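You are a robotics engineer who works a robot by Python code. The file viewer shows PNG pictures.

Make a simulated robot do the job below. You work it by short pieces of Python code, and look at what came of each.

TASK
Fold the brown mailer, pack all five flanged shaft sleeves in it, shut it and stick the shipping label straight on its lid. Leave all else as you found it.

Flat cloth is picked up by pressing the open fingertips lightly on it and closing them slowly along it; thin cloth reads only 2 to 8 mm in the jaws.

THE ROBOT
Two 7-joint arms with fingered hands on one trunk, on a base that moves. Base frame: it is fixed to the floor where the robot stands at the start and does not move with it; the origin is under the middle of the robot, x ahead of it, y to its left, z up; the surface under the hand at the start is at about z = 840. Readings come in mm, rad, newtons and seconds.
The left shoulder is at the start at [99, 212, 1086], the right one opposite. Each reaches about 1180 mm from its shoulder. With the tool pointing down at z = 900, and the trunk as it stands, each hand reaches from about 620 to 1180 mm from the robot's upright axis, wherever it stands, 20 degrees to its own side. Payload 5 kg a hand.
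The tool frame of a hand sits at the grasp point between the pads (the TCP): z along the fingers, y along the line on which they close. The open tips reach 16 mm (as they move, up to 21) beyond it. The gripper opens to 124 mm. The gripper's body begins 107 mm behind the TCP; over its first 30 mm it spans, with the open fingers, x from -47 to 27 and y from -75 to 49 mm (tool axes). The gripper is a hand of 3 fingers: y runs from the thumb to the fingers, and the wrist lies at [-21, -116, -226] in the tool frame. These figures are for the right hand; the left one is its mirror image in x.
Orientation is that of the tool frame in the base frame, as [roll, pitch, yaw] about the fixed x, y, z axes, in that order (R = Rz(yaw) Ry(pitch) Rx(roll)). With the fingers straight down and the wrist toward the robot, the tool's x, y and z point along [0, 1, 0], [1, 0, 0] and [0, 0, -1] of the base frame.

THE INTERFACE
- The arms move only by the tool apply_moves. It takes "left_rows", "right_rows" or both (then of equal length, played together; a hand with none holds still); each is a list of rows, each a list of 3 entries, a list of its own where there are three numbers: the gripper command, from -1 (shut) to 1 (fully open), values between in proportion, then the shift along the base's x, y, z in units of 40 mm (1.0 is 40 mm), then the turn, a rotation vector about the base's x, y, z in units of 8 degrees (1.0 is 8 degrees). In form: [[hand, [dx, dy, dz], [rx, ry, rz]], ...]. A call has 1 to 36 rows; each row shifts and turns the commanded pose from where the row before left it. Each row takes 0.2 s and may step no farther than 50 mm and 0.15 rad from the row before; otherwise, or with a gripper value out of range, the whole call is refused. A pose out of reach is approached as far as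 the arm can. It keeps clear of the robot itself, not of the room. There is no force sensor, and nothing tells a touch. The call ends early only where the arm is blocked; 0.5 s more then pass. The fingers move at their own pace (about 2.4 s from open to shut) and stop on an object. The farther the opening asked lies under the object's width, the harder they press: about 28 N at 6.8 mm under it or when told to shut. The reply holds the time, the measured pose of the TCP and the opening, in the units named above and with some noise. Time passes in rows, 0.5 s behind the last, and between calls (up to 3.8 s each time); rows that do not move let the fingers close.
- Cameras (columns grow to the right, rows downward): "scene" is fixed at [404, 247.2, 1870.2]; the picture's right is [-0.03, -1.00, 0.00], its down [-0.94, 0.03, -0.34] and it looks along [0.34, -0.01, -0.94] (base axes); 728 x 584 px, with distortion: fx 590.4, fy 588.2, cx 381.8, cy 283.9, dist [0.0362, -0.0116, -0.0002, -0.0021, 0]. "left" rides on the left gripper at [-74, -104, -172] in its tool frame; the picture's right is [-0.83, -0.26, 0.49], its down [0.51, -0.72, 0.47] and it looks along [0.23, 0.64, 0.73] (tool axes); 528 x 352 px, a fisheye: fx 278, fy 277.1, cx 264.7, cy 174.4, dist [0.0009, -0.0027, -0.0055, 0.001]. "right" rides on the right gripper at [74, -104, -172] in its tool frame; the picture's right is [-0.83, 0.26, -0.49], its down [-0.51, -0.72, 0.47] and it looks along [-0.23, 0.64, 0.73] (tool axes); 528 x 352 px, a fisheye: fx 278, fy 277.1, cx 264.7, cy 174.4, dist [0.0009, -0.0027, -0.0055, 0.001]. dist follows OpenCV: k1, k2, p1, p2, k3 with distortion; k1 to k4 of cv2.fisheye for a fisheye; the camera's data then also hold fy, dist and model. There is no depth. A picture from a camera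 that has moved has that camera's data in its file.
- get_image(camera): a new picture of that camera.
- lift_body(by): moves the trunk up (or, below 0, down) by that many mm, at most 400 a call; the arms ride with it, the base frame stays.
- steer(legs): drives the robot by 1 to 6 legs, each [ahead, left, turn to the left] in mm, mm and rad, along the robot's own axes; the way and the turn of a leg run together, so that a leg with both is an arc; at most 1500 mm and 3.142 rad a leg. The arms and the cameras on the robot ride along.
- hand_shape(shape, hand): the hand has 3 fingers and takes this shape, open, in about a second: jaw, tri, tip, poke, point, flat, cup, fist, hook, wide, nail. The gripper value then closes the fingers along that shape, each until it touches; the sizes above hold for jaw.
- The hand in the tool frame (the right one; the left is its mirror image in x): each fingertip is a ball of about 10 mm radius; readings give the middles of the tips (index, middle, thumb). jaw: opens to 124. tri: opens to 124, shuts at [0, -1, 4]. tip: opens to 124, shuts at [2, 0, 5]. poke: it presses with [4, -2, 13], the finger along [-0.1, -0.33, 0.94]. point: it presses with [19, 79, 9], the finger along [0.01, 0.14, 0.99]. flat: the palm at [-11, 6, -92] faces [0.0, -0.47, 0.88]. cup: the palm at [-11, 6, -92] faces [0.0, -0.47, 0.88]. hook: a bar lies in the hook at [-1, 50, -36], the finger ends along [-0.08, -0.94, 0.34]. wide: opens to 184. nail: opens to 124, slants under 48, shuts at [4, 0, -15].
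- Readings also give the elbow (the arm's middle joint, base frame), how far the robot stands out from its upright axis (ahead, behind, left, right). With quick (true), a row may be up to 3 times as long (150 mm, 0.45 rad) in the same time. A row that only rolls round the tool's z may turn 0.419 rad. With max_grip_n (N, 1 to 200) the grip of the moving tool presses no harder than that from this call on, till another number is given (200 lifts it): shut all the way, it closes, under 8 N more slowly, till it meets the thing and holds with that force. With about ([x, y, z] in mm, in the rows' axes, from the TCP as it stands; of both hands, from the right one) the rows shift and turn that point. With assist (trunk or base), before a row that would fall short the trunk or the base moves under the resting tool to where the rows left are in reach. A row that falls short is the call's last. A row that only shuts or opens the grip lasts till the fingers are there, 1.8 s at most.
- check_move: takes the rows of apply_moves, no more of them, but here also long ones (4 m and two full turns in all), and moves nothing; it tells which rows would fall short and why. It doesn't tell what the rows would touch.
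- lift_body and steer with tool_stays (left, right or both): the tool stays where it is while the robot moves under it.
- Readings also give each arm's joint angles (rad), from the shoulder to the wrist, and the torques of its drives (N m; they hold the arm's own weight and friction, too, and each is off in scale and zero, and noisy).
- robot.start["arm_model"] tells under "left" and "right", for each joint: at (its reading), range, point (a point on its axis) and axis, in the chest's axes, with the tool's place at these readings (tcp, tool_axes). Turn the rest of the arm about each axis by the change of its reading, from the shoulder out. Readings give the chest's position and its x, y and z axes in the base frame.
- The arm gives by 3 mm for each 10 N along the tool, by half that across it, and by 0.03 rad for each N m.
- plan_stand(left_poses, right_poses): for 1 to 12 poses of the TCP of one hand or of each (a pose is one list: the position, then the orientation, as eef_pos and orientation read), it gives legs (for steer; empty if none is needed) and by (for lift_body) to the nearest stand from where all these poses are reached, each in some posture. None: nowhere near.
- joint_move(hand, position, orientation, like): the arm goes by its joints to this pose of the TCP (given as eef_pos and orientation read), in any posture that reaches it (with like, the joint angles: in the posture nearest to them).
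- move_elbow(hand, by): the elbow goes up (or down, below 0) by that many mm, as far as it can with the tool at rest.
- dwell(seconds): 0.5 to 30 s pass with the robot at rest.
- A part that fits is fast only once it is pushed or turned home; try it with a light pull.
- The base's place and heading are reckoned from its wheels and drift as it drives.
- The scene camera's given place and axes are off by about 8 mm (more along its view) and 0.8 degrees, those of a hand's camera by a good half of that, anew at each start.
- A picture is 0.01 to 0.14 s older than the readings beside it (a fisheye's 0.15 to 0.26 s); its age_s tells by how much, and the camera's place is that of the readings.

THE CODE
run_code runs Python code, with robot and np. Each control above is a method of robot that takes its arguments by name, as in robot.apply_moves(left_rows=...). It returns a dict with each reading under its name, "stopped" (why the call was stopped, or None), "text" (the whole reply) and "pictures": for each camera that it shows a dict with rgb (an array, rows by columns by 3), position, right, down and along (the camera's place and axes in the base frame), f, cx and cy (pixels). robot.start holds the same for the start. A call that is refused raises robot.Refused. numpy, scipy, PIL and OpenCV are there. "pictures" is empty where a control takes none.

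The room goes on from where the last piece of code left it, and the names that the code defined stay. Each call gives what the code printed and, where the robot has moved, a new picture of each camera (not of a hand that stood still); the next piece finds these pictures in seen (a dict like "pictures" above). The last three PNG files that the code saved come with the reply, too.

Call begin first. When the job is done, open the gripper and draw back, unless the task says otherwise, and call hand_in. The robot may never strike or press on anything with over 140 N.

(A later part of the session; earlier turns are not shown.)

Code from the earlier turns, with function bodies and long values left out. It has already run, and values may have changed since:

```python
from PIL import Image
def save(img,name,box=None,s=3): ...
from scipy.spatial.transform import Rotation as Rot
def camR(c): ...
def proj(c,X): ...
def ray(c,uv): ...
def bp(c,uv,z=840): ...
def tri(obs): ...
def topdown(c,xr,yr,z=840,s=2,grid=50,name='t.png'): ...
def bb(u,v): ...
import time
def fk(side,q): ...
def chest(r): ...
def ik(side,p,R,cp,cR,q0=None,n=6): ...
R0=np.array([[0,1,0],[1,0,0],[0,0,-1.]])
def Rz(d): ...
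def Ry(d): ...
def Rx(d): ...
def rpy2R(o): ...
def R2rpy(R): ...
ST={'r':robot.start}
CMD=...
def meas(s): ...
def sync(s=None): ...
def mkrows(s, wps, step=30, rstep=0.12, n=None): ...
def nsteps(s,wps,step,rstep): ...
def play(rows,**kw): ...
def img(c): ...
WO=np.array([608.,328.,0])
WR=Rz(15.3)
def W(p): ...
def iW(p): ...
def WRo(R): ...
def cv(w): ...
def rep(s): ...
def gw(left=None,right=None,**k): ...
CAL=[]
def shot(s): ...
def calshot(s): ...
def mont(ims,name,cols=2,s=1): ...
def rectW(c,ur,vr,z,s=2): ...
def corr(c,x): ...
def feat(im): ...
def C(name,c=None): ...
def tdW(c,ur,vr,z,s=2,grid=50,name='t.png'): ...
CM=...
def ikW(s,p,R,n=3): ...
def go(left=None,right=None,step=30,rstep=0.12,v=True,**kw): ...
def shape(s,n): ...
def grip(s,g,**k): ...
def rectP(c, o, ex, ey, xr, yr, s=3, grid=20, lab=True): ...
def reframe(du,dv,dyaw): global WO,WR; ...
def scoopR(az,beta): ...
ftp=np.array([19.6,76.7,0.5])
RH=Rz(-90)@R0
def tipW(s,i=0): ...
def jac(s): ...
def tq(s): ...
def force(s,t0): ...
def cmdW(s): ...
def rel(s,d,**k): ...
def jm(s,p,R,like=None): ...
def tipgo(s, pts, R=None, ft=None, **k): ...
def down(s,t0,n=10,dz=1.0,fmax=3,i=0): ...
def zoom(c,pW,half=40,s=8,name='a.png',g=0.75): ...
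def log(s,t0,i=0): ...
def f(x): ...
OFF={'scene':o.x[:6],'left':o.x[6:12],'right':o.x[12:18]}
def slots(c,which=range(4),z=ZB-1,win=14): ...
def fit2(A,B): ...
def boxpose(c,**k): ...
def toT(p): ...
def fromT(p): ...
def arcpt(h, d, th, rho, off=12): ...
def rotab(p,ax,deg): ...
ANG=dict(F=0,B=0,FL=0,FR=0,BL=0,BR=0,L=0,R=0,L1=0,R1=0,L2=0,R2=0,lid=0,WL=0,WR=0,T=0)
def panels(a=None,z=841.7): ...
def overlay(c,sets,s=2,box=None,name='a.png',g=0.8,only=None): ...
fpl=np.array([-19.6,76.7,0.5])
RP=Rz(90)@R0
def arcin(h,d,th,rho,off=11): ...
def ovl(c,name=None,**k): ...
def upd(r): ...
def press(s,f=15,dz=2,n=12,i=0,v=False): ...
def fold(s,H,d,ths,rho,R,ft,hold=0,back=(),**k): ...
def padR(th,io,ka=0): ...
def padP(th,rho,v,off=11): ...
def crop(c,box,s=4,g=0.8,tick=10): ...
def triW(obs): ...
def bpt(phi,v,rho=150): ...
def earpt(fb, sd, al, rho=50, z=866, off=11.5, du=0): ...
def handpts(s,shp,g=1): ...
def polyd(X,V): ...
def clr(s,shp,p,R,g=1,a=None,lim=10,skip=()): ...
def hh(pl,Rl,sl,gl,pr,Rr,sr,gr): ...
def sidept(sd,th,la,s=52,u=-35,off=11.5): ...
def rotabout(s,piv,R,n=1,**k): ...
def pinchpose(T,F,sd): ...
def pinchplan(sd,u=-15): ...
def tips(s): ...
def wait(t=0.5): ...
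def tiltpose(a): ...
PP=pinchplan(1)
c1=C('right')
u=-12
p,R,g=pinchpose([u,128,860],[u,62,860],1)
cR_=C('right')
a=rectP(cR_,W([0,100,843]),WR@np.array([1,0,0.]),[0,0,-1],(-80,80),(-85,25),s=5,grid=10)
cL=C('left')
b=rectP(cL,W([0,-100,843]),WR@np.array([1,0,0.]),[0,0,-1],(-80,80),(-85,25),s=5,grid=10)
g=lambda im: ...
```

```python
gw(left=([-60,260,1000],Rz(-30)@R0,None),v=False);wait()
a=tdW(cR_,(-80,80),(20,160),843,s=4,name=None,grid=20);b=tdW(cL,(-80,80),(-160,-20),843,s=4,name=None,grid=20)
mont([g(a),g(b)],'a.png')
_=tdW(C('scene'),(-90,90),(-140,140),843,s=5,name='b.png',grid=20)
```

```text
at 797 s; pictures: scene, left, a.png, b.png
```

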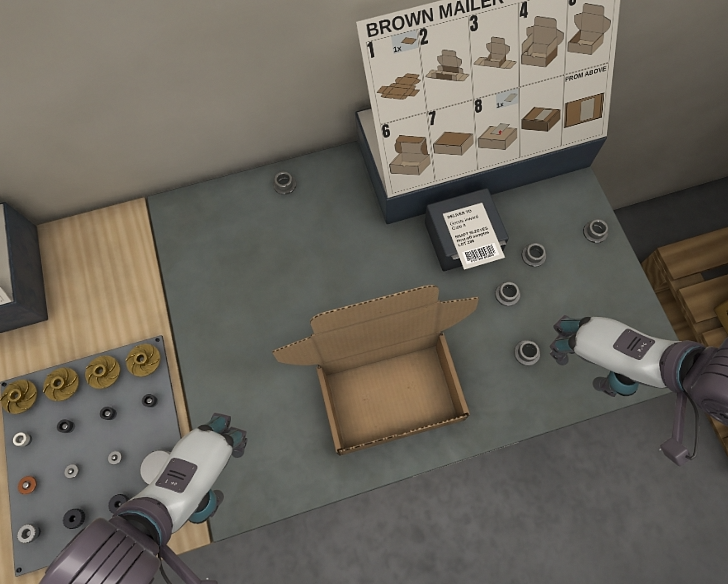

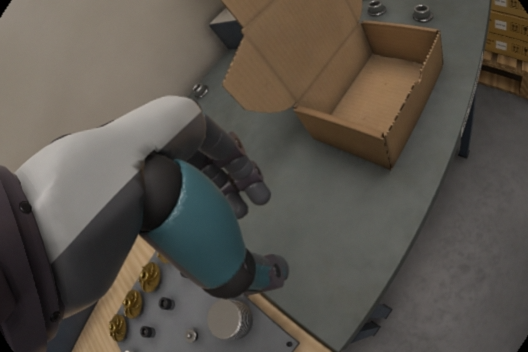

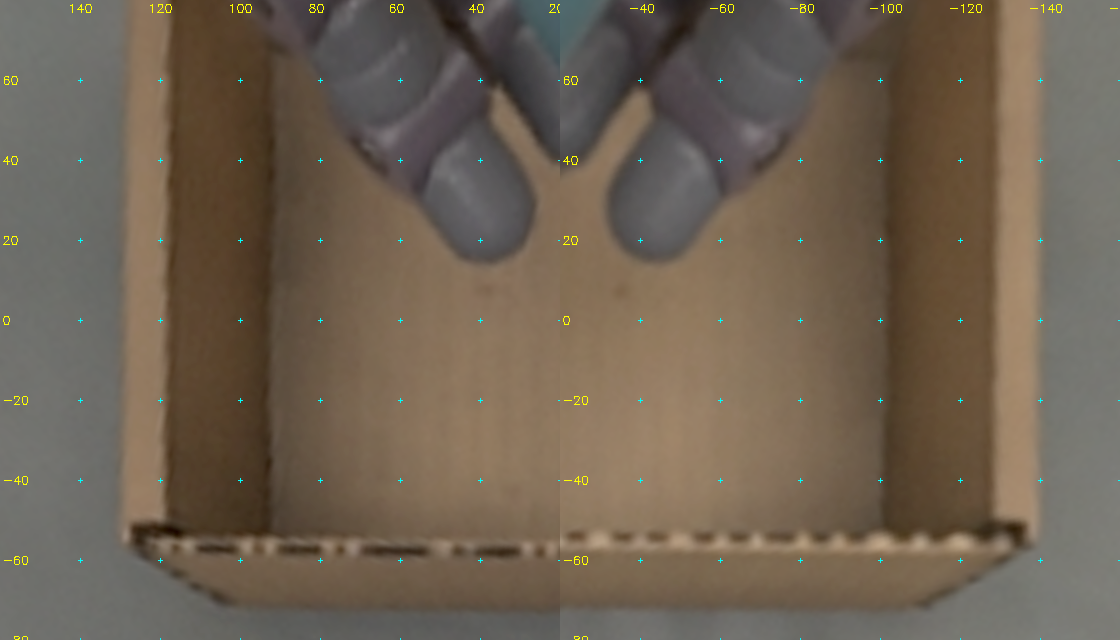

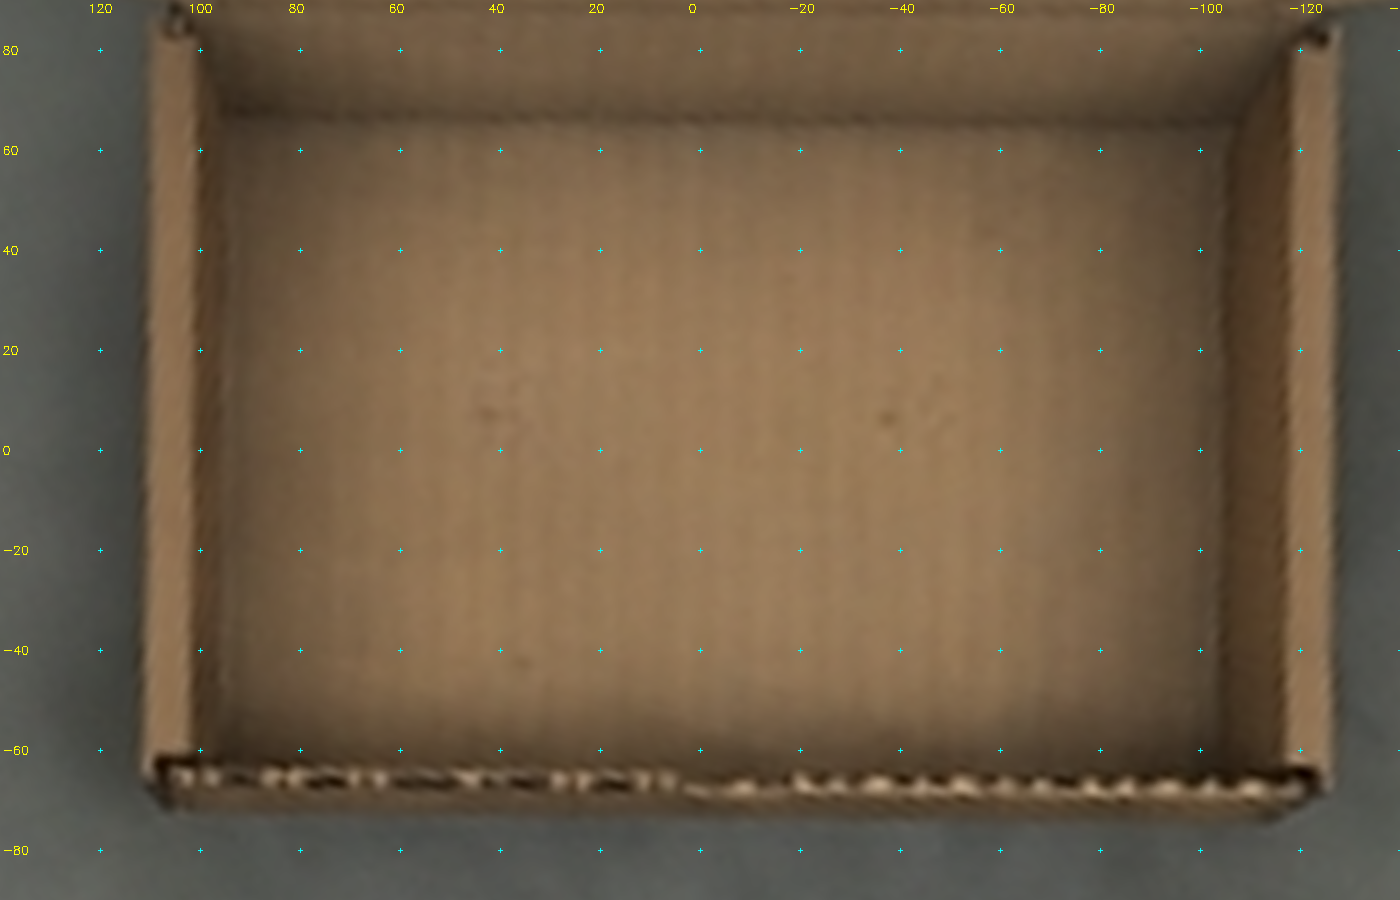

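```python
reframe(-2.3,-3.3,-0.7)
def avg(cam,n=6):
    c=C(cam);acc=c['rgb'].astype(float)
    for i in range(n-1):acc+=shot(cam)['rgb']
    c=dict(c);c['rgb']=(acc/n).astype(np.uint8);return c
gw(left=([-80,380,1030],R0,None),v=False)
R1_=Rz(55)@Ry(-15)@R0;p1=np.array([-5,-20,945.]);print(p1+R1_@CM['right'][0],clr('right','jaw',p1,R1_,-0.3,lim=15))
gw(right=[([-40,-150,990],R1_,None),(p1,R1_,None)],v=False);wait();c1=avg('right')
R2_=Rz(-55)@Ry(-10)@R0;p2=np.array([10,-170,945.]);print(p2+R2_@CM['right'][0],clr('right','jaw',p2,R2_,-0.3,lim=15),ikW('right',p2,R2_))
a=rectP(c1,W([0,100,843]),WR@np.array([1,0,0.]),[0,0,-1],(-80,80),(-85,25),s=6,grid=10)
Image.fromarray(g(a)).save('a.png')
```

```text
[-147.46663609  -98.07076868 1082.96170729] {}
[  -7.4213558   -19.72705175 1095.13246613] {} (np.float64(0.0), array([ 2.44,  0.71, -1.77,  1.82,  1.  , -1.85,  1.97]), array([[-331., -431., 1177.],
       [ -95.,  -57., 1147.]]))
at 803 s; pictures: scene, right, left, a.png
```

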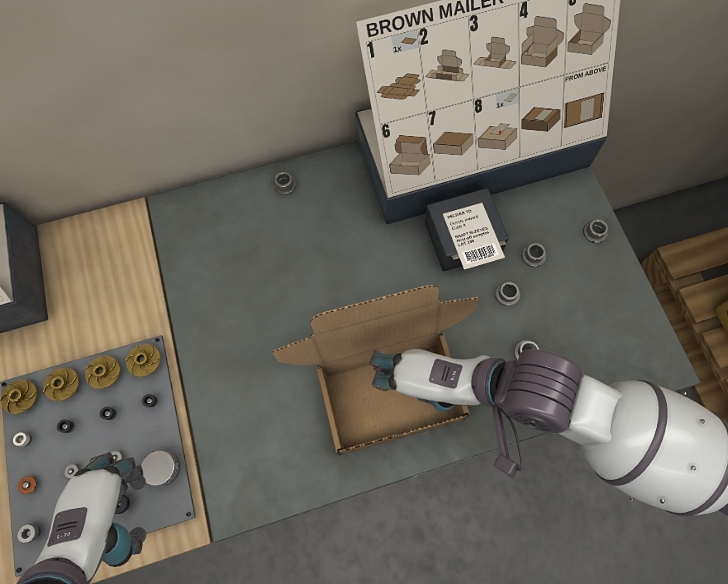

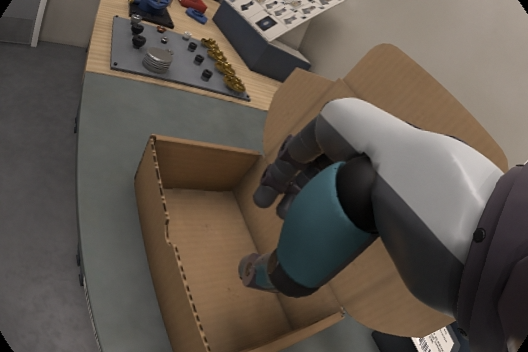

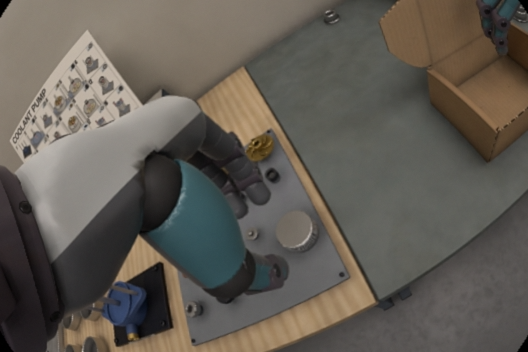

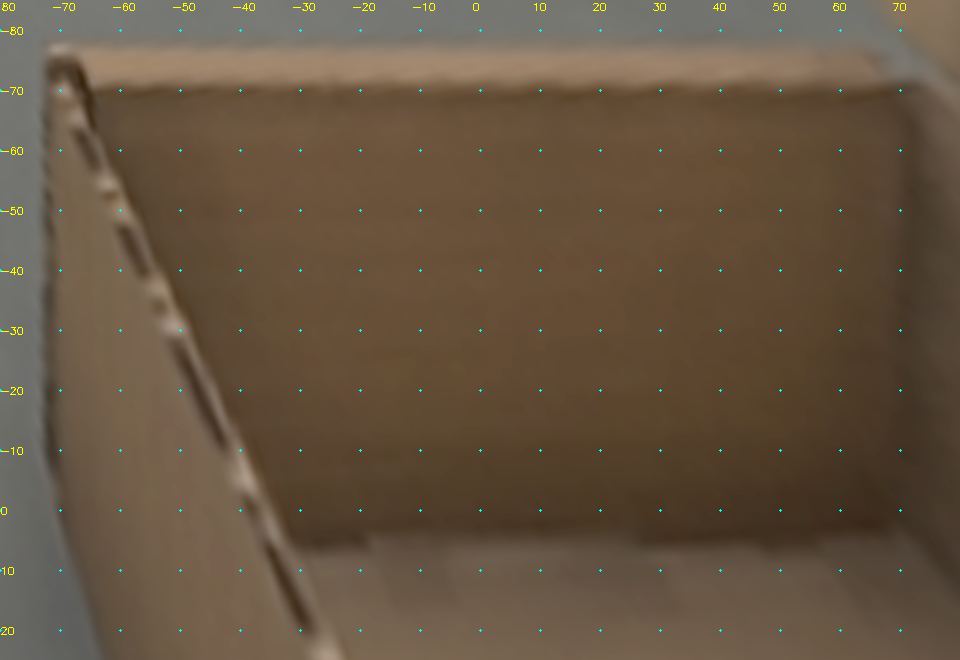

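```python
R2_=Rz(-65)@Ry(-15)@R0;p2=np.array([-20,-105,955.]);print(p2+R2_@CM['right'][0],clr('right','jaw',p2,R2_,-0.3,lim=15),ikW('right',p2,R2_))
gw(right=[([-40,-120,990],R1_,None),([-50,-120,990],R0,None),([-30,-110,975],R2_,None),(p2,R2_,None)],v=True);wait();c2=avg('right')
a=rectP(c2,W([0,-100,843]),WR@np.array([1,0,0.]),[0,0,-1],(-80,80),(-85,25),s=6,grid=10)
Image.fromarray(g(a)).save('a.png')
a=tdW(c1,(-80,80),(20,130),843,s=5,name=None,grid=10);b=tdW(c2,(-80,80),(-130,-20),843,s=5,name=None,grid=10)
mont([g(a),g(b)],'b.png')
```

```text
[ -16.37795092   57.41511039 1092.96170729] {} (np.float64(0.0), array([ 2.63,  0.49, -2.01,  1.81,  1.24, -1.91,  2.3 ]), array([[-303., -342., 1260.],
       [-111.,   40., 1143.]]))
right pW [ -20.7 -106.2  953.1] err [-0.7 -1.2 -1.9] rot [-0.   0.1 -0. ] open 43.1 q [ 2.59  0.5  -1.96  1.81  1.21 -1.95  2.29] elb [-300. -348. 1243.]
at 809 s; pictures: scene, right, a.png, b.png
```

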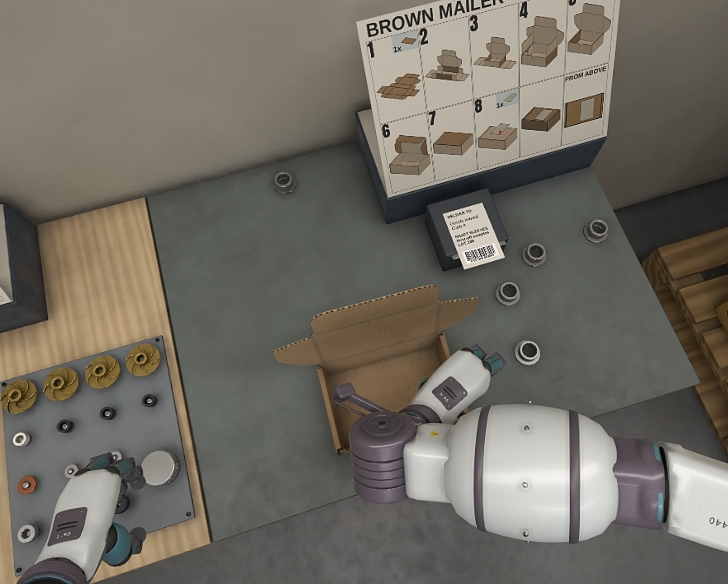

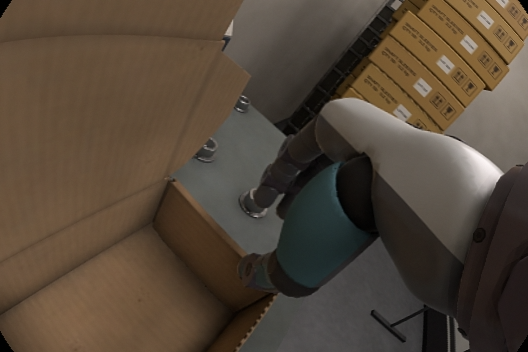

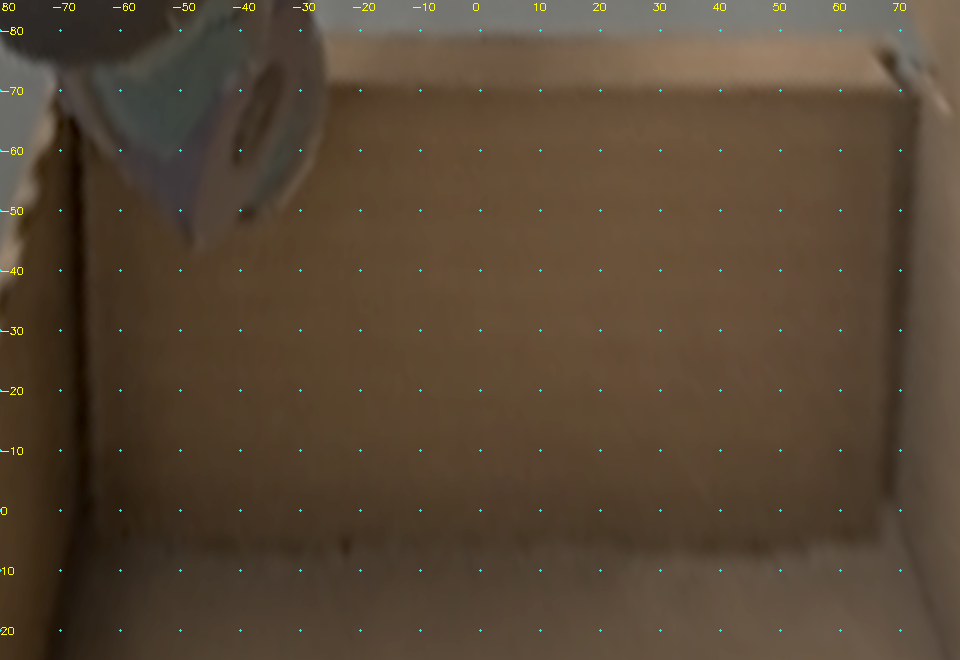

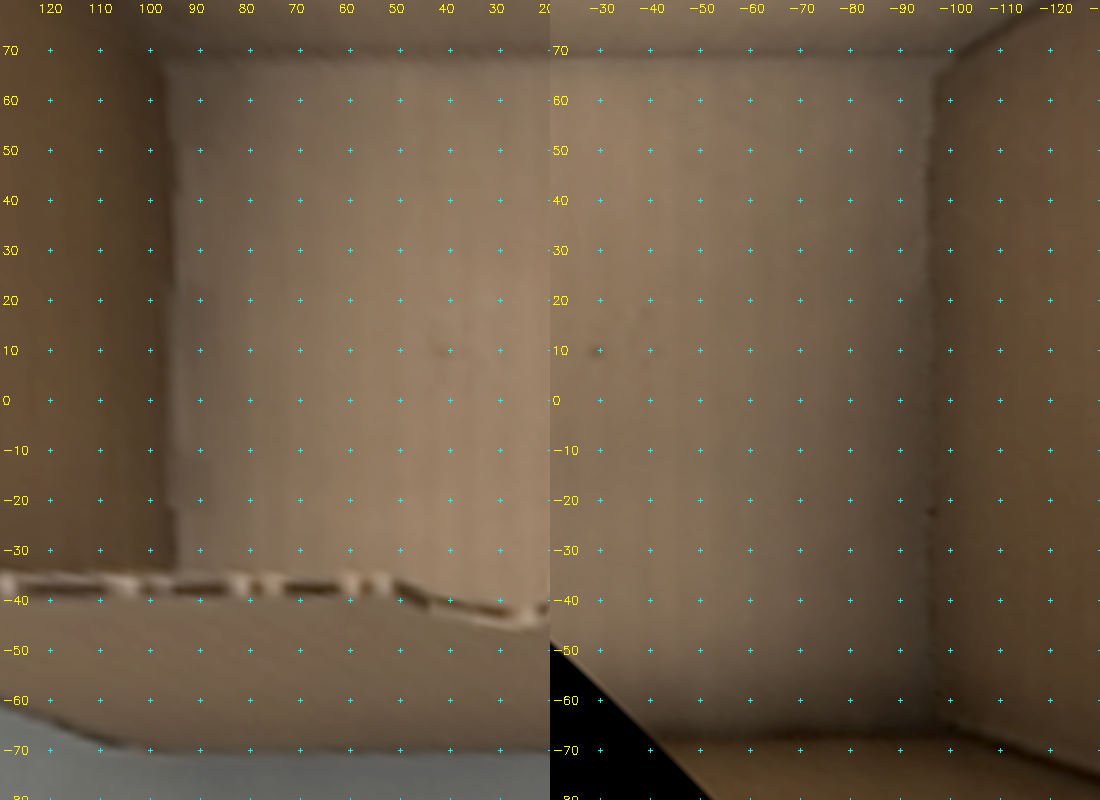

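```python
sv=(WO.copy(),WR.copy())
WO=np.array([608.,328.,0]);WR=Rz(15.3);reframe(15.6,12.9,1.0)
ims=[]
for k in [3,5]:
    s_,c,p,R=CAL[k];ims.append(g(tdW(corr(c,OFF[s_]),(-55,55),(-115,115),843,s=7,name=None,grid=10)))
WO,WR=sv
mont(ims,'a.png',cols=1)
```

```text
at 809 s; pictures: a.png
```

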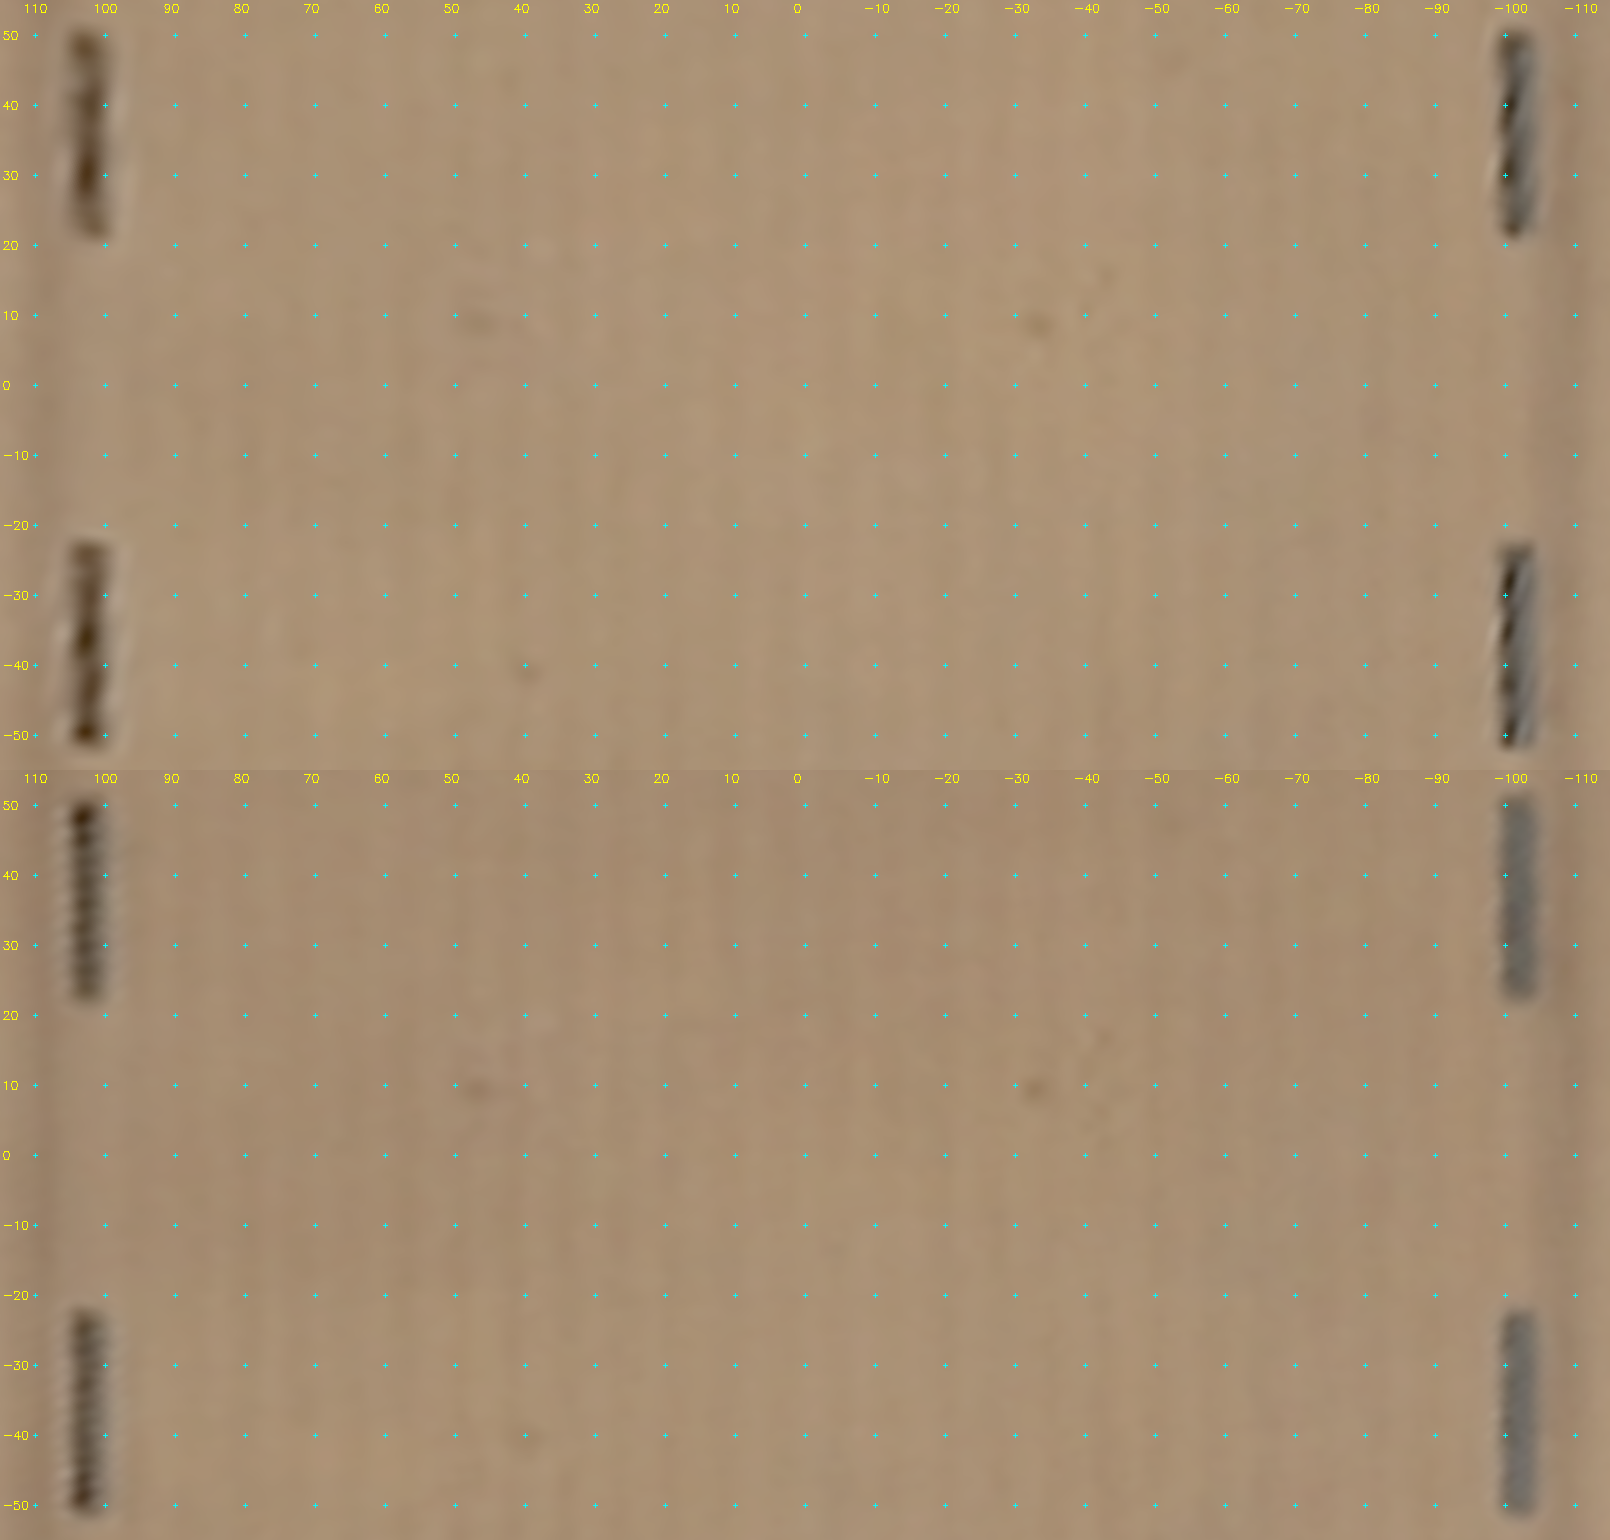

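```python
gw(right=[([-30,-120,985],R2_,None),([-50,-150,1000],R0,None),([-20,-215,1000],RP,None)],left=[([-30,260,1010],RH,None),(None,None,None),([-20,215,1000],RH,None)],v=False)
shape('left','point');shape('right','point');wait(1)
pl_=np.array([-5,104.3,932.]);pr_=np.array([-5,-105.5,932.])
print(clr('left','point',pl_-RH@fpl,RH,lim=12),clr('right','point',pr_-RP@ftp,RP,lim=12))
gw(left=[(pl_+[0,0,30]-RH@fpl,RH,None),(pl_-RH@fpl,RH,None)],right=[(pr_+[0,0,30]-RP@ftp,RP,None),(pr_-RP@ftp,RP,None)],v=False,step=15)
print(tipW('left'),tipW('right'))
tl=press('left',22,dz=2,n=10);tr=press('right',22,dz=2,n=10);wait(8);print(tipW('left'),tipW('right'))
gw(left=(cmdW('left')+[0,0,25],None,None),right=(cmdW('right')+[0,0,25],None,None),step=6,v=False)
gw(left=([-60,300,1020],Rz(-30)@R0,None),right=([-30,-220,1000],None,None),v=False)
shape('right','jaw');grip('right',-0.3)
gw(right=[([-40,-150,990],R1_,None),(p1,R1_,None)],v=False);wait();c1=avg('right')
a=rectP(c1,W([0,100,843]),WR@np.array([1,0,0.]),[0,0,-1],(-80,80),(-85,25),s=6,grid=10)
Image.fromarray(g(a)).save('a.png')
```

```text
{'index-L': 5, 'index-L1': 4, 'index-L2': 4} {'index-R': 4, 'index-R1': 4, 'index-R2': 5}
[ -2.23101014 104.05454103 934.97261519] [  -4.78132592 -103.02800079  930.98208767]
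press left [ 14.6 181.  911.5] [ -3.4 101.5 923.3] [ 2.1 -0.6 11.2]
press right [  14.6 -182.2  911.5] [  -5.  -101.3  922.5] [ 2.2 -0.5 14.7]
[ -5.52080459 102.28305403 922.32619358] [  -4.5872714  -101.07394405  922.44990562]
at 854 s; pictures: scene, right, left, a.png
```

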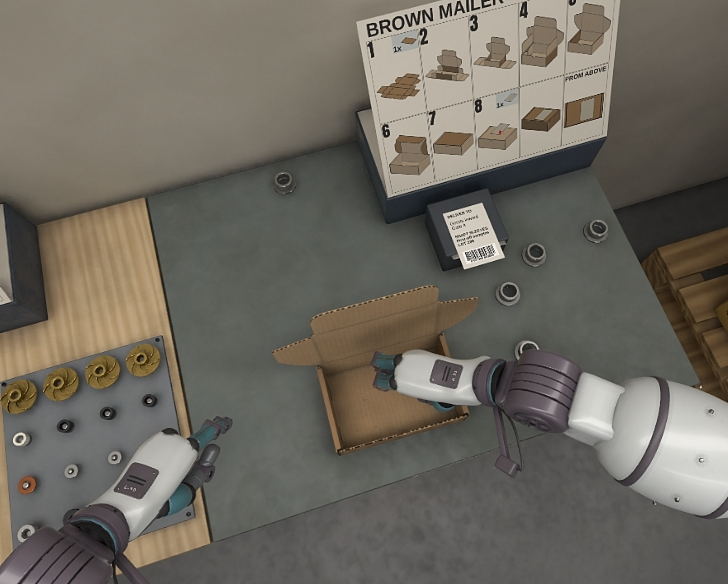

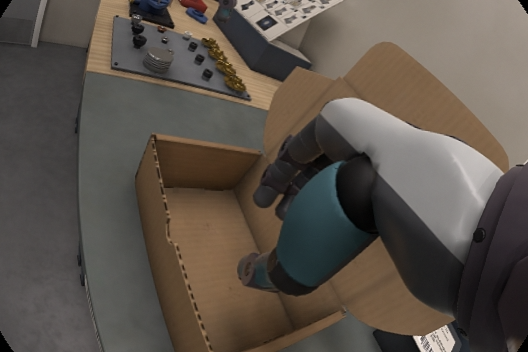

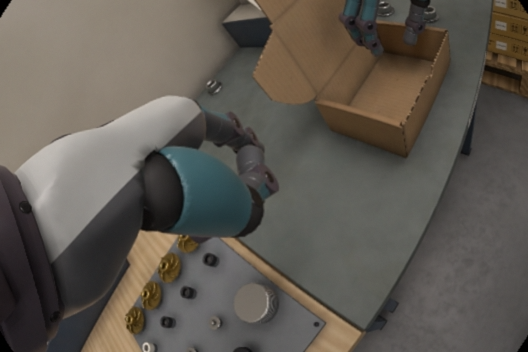

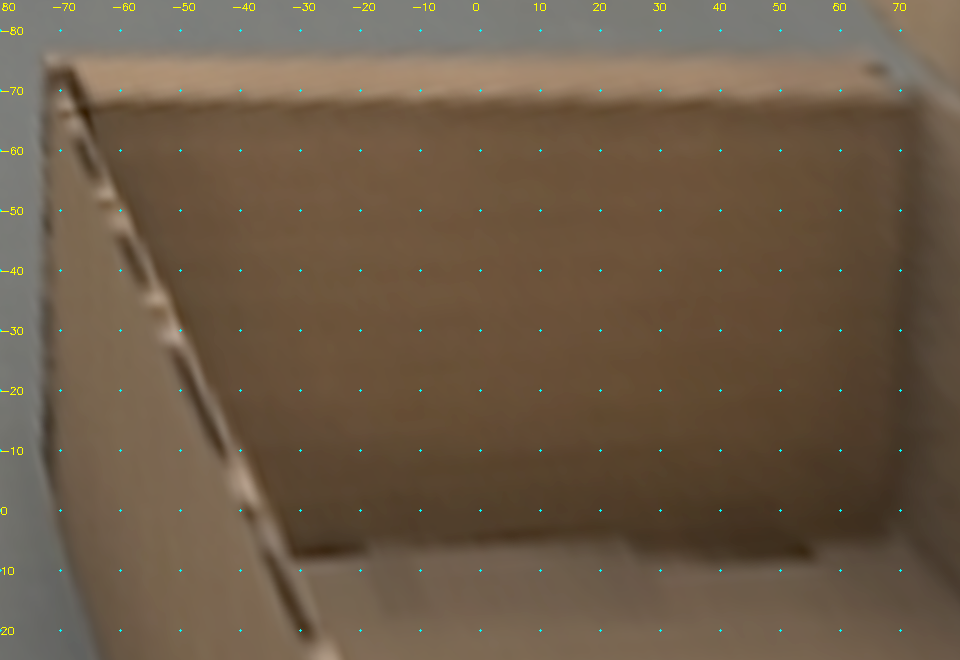

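```python
def campose(s,p,R):
    c=dict(CAL[1 if s=='right' else 0][1]);c['position']=W(np.array(p)+R@CM[s][0]);A=CM[s][1]@(WR@R).T;c['right'],c['down'],c['along']=A;return c
def findview(s,shp,gg,tgts,campos,n=3000,seed=0,free=lambda uv:(uv[:,0]>30)&(uv[:,0]<215)&(uv[:,1]>25)&(uv[:,1]<327),top=4,zmin=865):
    rng=np.random.default_rng(seed);out=[];Pm,_=handpts(s,shp,gg)
    for i in range(n):
        yaw,pit,rol=rng.uniform(-90,130),rng.uniform(-75,20),rng.uniform(-60,60)
        R=Rz(yaw)@Ry(pit)@Rx(rol)@R0;p=np.array(campos)-R@CM[s][0]
        X=p+Pm[:,:3]@R.T
        if (X[:,2]-Pm[:,3]).min()<zmin:continue
        uv=proj(campose(s,p,R),[W(t) for t in tgts])
        if not free(uv).all():continue
        if clr(s,shp,p,R,gg,lim=12):continue
        e,q,el=ikW(s,p,R,n=1)
        if e<1 and el[1][2]>1000:out.append((np.abs(q-np.array(ST['r'][s+'_joint angles'])).sum(),(round(yaw),round(pit),round(rol)),p,R,q))
        if len(out)>=top:break
    return sorted(out,key=lambda o:o[0])
for cp_ in [(-45,0,990),(-50,10,1020)]:
    t0=time.time();V=findview('right','jaw',-0.3,[(55,100,843),(-25,100,843)],cp_)
    print(cp_,[(round(v[0],1),v[1],np.round(v[2])) for v in V],time.time()-t0)
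    if V:break
```

```text
(-45, 0, 990) [(np.float64(2.7), (128, 10, -50), array([ 37., 184., 919.])), (np.float64(3.0), (124, -3, -46), array([ 37., 187., 930.])), (np.float64(3.4), (130, 9, -41), array([ 25., 177., 894.]))] 2.0561866760253906
at 854 s; pictures: none, as the robot has not moved
```

```python
from scipy.spatial.transform import Slerp
def pathclr(s,shp,gg,wps,lim=8,n=6,**k):
    p,R=cmdW(s),WR.T@CMD[s]['R'];worst={}
    for p1,R1 in wps:
        sl=Slerp([0,1],Rot.from_matrix([R,R1]))
        for t in np.linspace(0,1,n+1)[1:]:
            for kk,v in clr(s,shp,p+(np.array(p1)-p)*t,sl(t).as_matrix(),gg,lim=lim,**k).items():worst[kk]=min(v,worst.get(kk,99))
        p,R=np.array(p1,float),R1
    return worst
_,_,pv,Rv,qv=V[1];print(ikW('right',pv,Rv))
wp=[([-30,40,1000],R1_),([-20,130,1000],Rv),(pv,Rv)]
bad=pathclr('right','jaw',-0.3,wp);print(bad)
if not bad:
    gw(left=([-130,430,1060],R0,None),v=False)
    gw(right=[(p,R,None) for p,R in wp]);wait();c1=avg('right')
    a=rectP(c1,W([0,100,843]),WR@np.array([1,0,0.]),[0,0,-1],(-80,80),(-30,40),s=9,grid=10)
    Image.fromarray(g(a)).save('a.png')
```

```text
(np.float64(0.0), array([ 2.14,  0.53, -1.48,  1.55,  2.07, -0.72, -1.65]), array([[-275., -357., 1068.],
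       [ -15.,    0., 1094.]]))
{}
right pW [ 35.9 189.3 928.7] err [-0.7  1.8 -1.2] rot [ 0.2  0.  -0.2] open 41.7 q [ 2.09  0.52 -1.4   1.56  1.99 -0.77 -1.61] elb [-276. -355. 1044.]
at 861 s; pictures: scene, right, left, a.png
```

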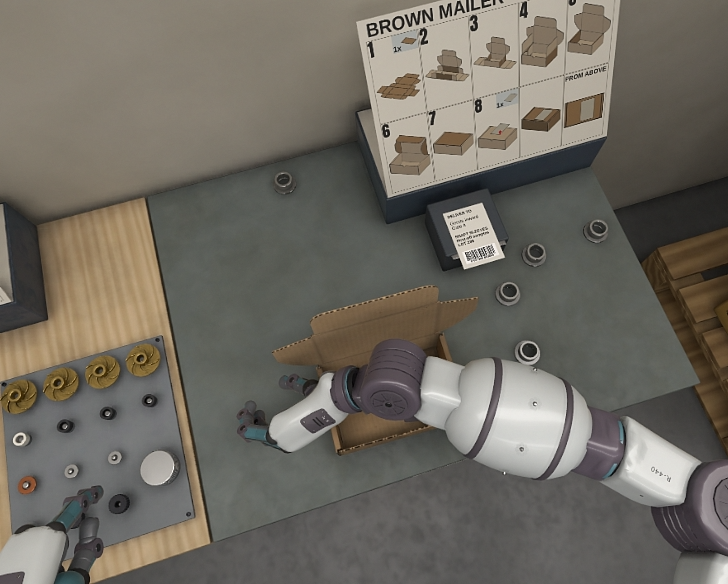

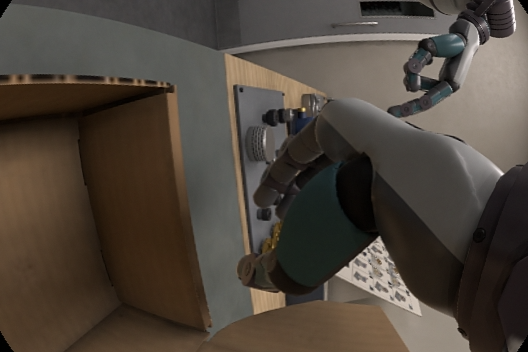

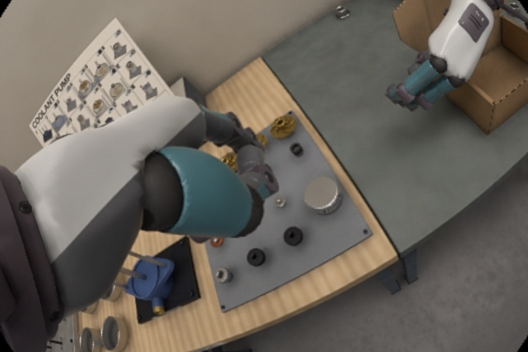

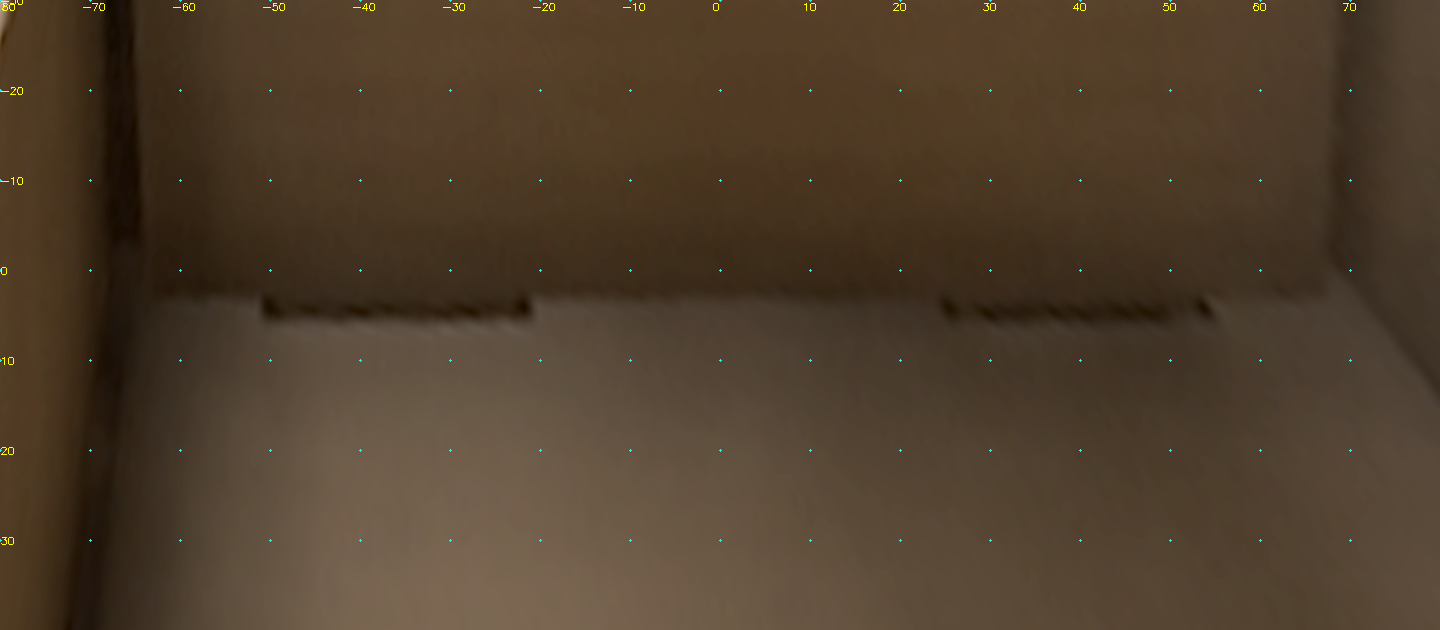

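```python
a=tdW(c1,(-60,65),(25,125),843,s=7,name=None,grid=10)
a=a.astype(float);a=np.clip((a/130.)**0.7*255,0,255).astype(np.uint8);Image.fromarray(a).save('a.png')
```

```text
at 861 s; pictures: a.png
```

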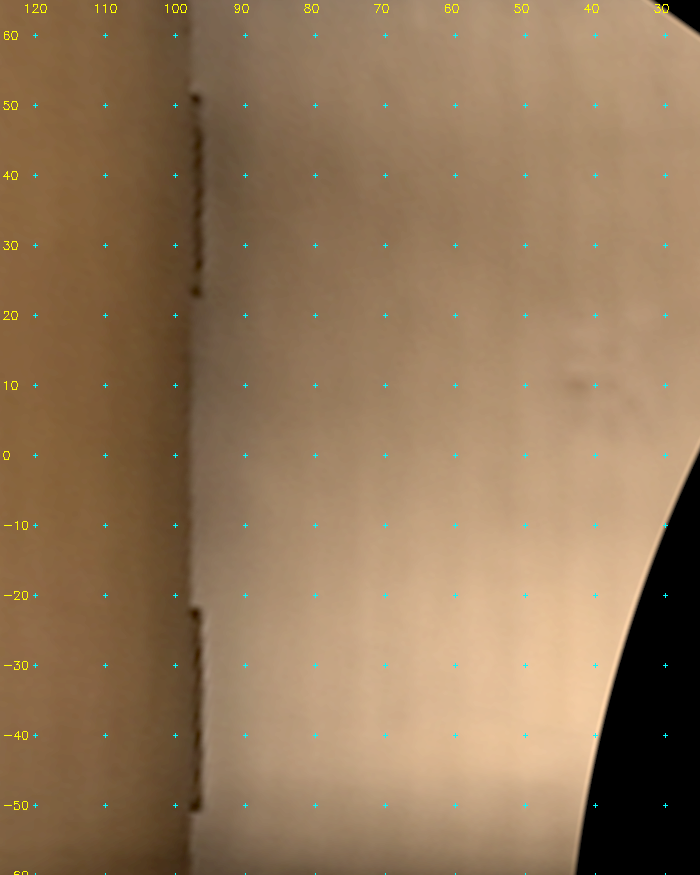

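```python
gw(right=[([-20,130,1000],Rv,None),([-30,40,1010],R1_,None),([-50,-150,1010],R1_,None),([0,-400,990],R0,1)],v=False);wait()
cR_=avg('right',3);cS=avg('scene',3)
mont([g(tdW(cR_,(-60,260),(-480,-200),840,s=2.5,name=None)),g(tdW(cS,(-60,260),(-480,-200),840,s=2.5,name=None))],'a.png')
print(toT([0,0,0]))
```

```text
[-71.58933303 -84.93847217   0.        ]
at 868 s; pictures: scene, right, a.png
```

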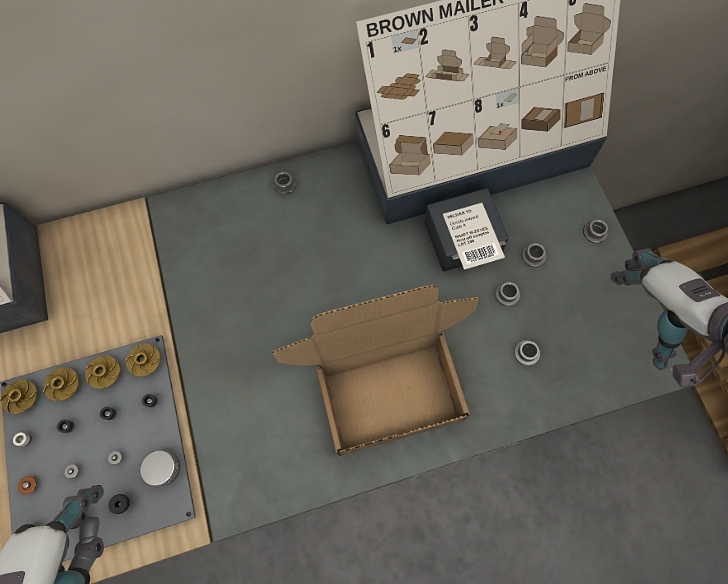

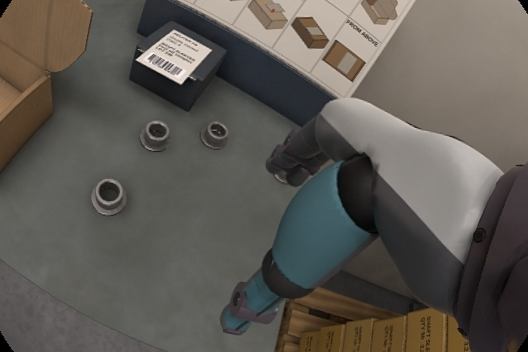

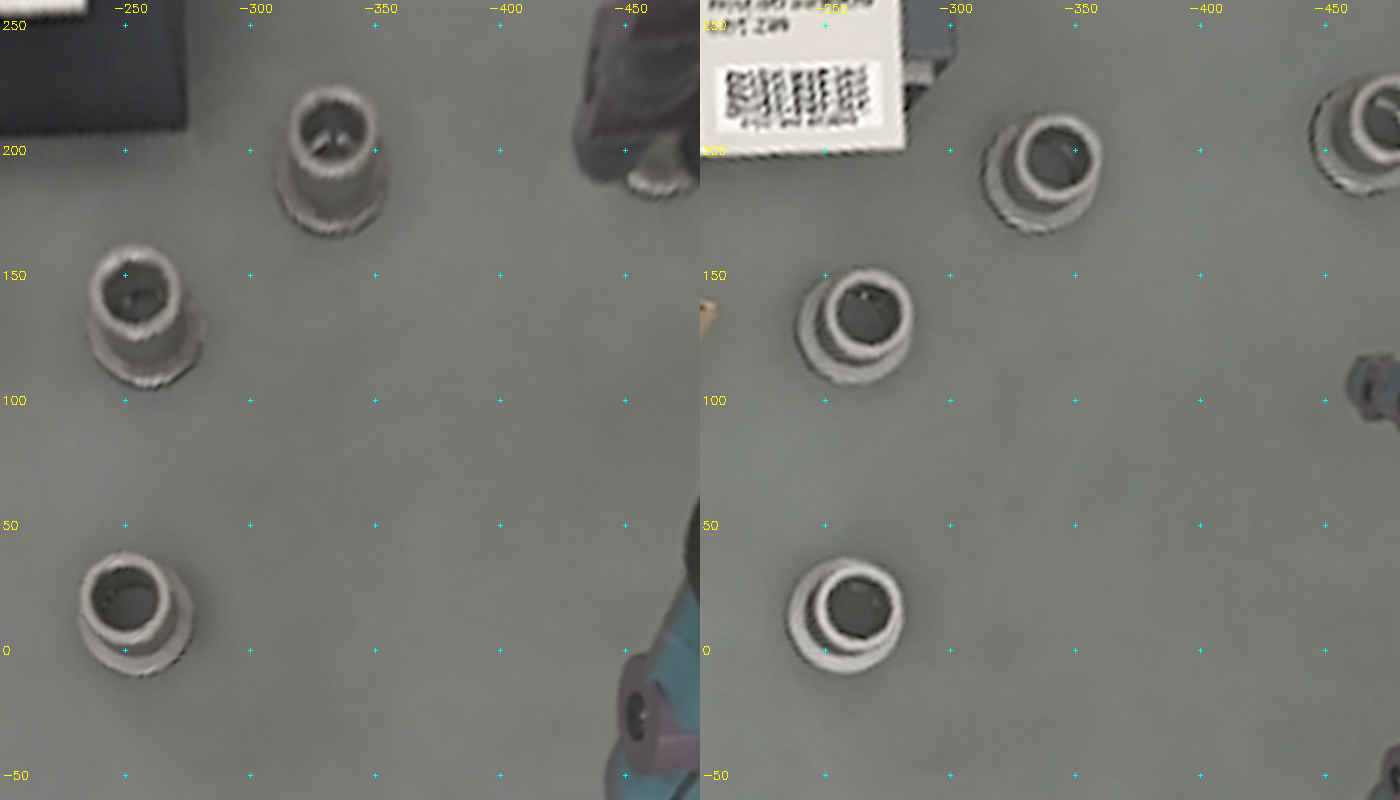

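```python
def gop(mm):return mm/62.-1
def pick(s,uv,yaw=0,op=56,zt=859.5):
    R=Rz(yaw)@R0;sx=-3 if s=='right' else 3
    p=np.array([uv[0],uv[1],zt])-R@np.array([sx,0,0.])
    gw(**{s:[(p+[0,0,90],R,gop(op)),(p+[0,0,30],R,None)]},v=False);wait(0.6)
    gw(**{s:(p,R,None)},v=False,step=10);
    grip(s,-1,max_grip_n=14);wait(0.8);print('grip',tips(s))
    gw(**{s:(p+[0,0,24],R,None)},v=False,step=8);gw(**{s:(p+[0,0,110],R,None)},v=False);print('lifted',ST['r'][s+'_opening'],ST['r'][s+'_fingertips'])
pick('right',(13,-256))
```

```text
grip (25.4, [[34.3, -244.6, 854.5], [33.4, -269.4, 854.5], [-13.3, -253.5, 857.1]])
lifted 25.7 [[8.1, 21.5, 4.7], [-15.9, 21.6, 5.2], [0.0, -24.5, 3.7]]
at 877 s; pictures: scene, right
```

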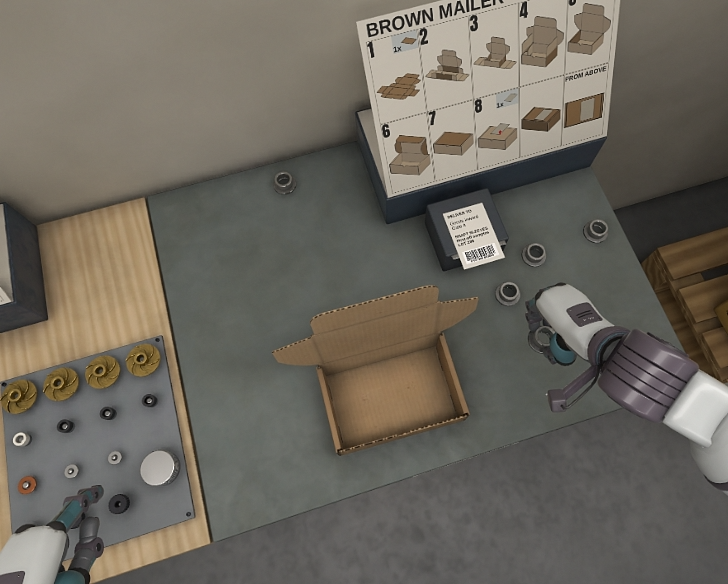

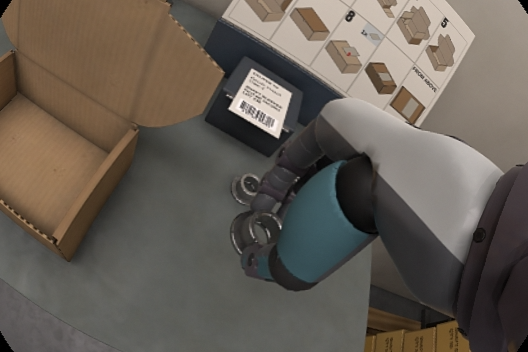

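```python
def place(s,uv,R=R0,zt=863.3,op=36,sx=None,via=()):
    sx=(-3.5 if s=='right' else 3.5) if sx is None else sx
    p=np.array([uv[0],uv[1],zt])-R@np.array([sx,0,0.])
    print('clr',clr(s,'jaw',p,R,gop(op),lim=5,skip=['base']))
    up=-R[:,2]
    gw(**{s:list(via)+[(p+up*100,R,None)]},v=False,step=25)
    gw(**{s:(p+up*14,R,None)},v=False,step=15);gw(**{s:(p,R,None)},v=False,step=5)
    grip(s,gop(op));wait(0.7)
    gw(**{s:(p+up*30,R,None)},v=False,step=8);gw(**{s:(p+up*110,R,None)},v=False,step=20)
place('right',(-12,52),via=[([-25,-200,975],R0,None)])
gw(right=[([-25,-220,975],R0,None)],v=False)
pick('right',(129,-259.5))
place('right',(-12,-52),via=[([0,-260,975],R0,None),([-25,-200,975],R0,None)])
gw(right=[([-25,-220,975],R0,None),([60,-380,975],R0,None)],v=False);wait()
cR_=avg('right',3);cS=avg('scene',3)
mont([g(tdW(cR_,(130,280),(-520,-260),842,s=3,name=None)),g(tdW(cS,(130,280),(-520,-260),842,s=3,name=None))],'a.png')
```

```text
clr {'thumb-F': 1}
grip (27.2, [[152.9, -250.7, 852.6], [151.7, -275.7, 852.1], [105.7, -258.4, 854.9]])
lifted 26.8 [[8.0, 22.1, 5.0], [-16.1, 21.0, 4.9], [0.6, -24.4, 2.8]]
clr {'thumb-F': 1}
at 918 s; pictures: scene, right, a.png
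```

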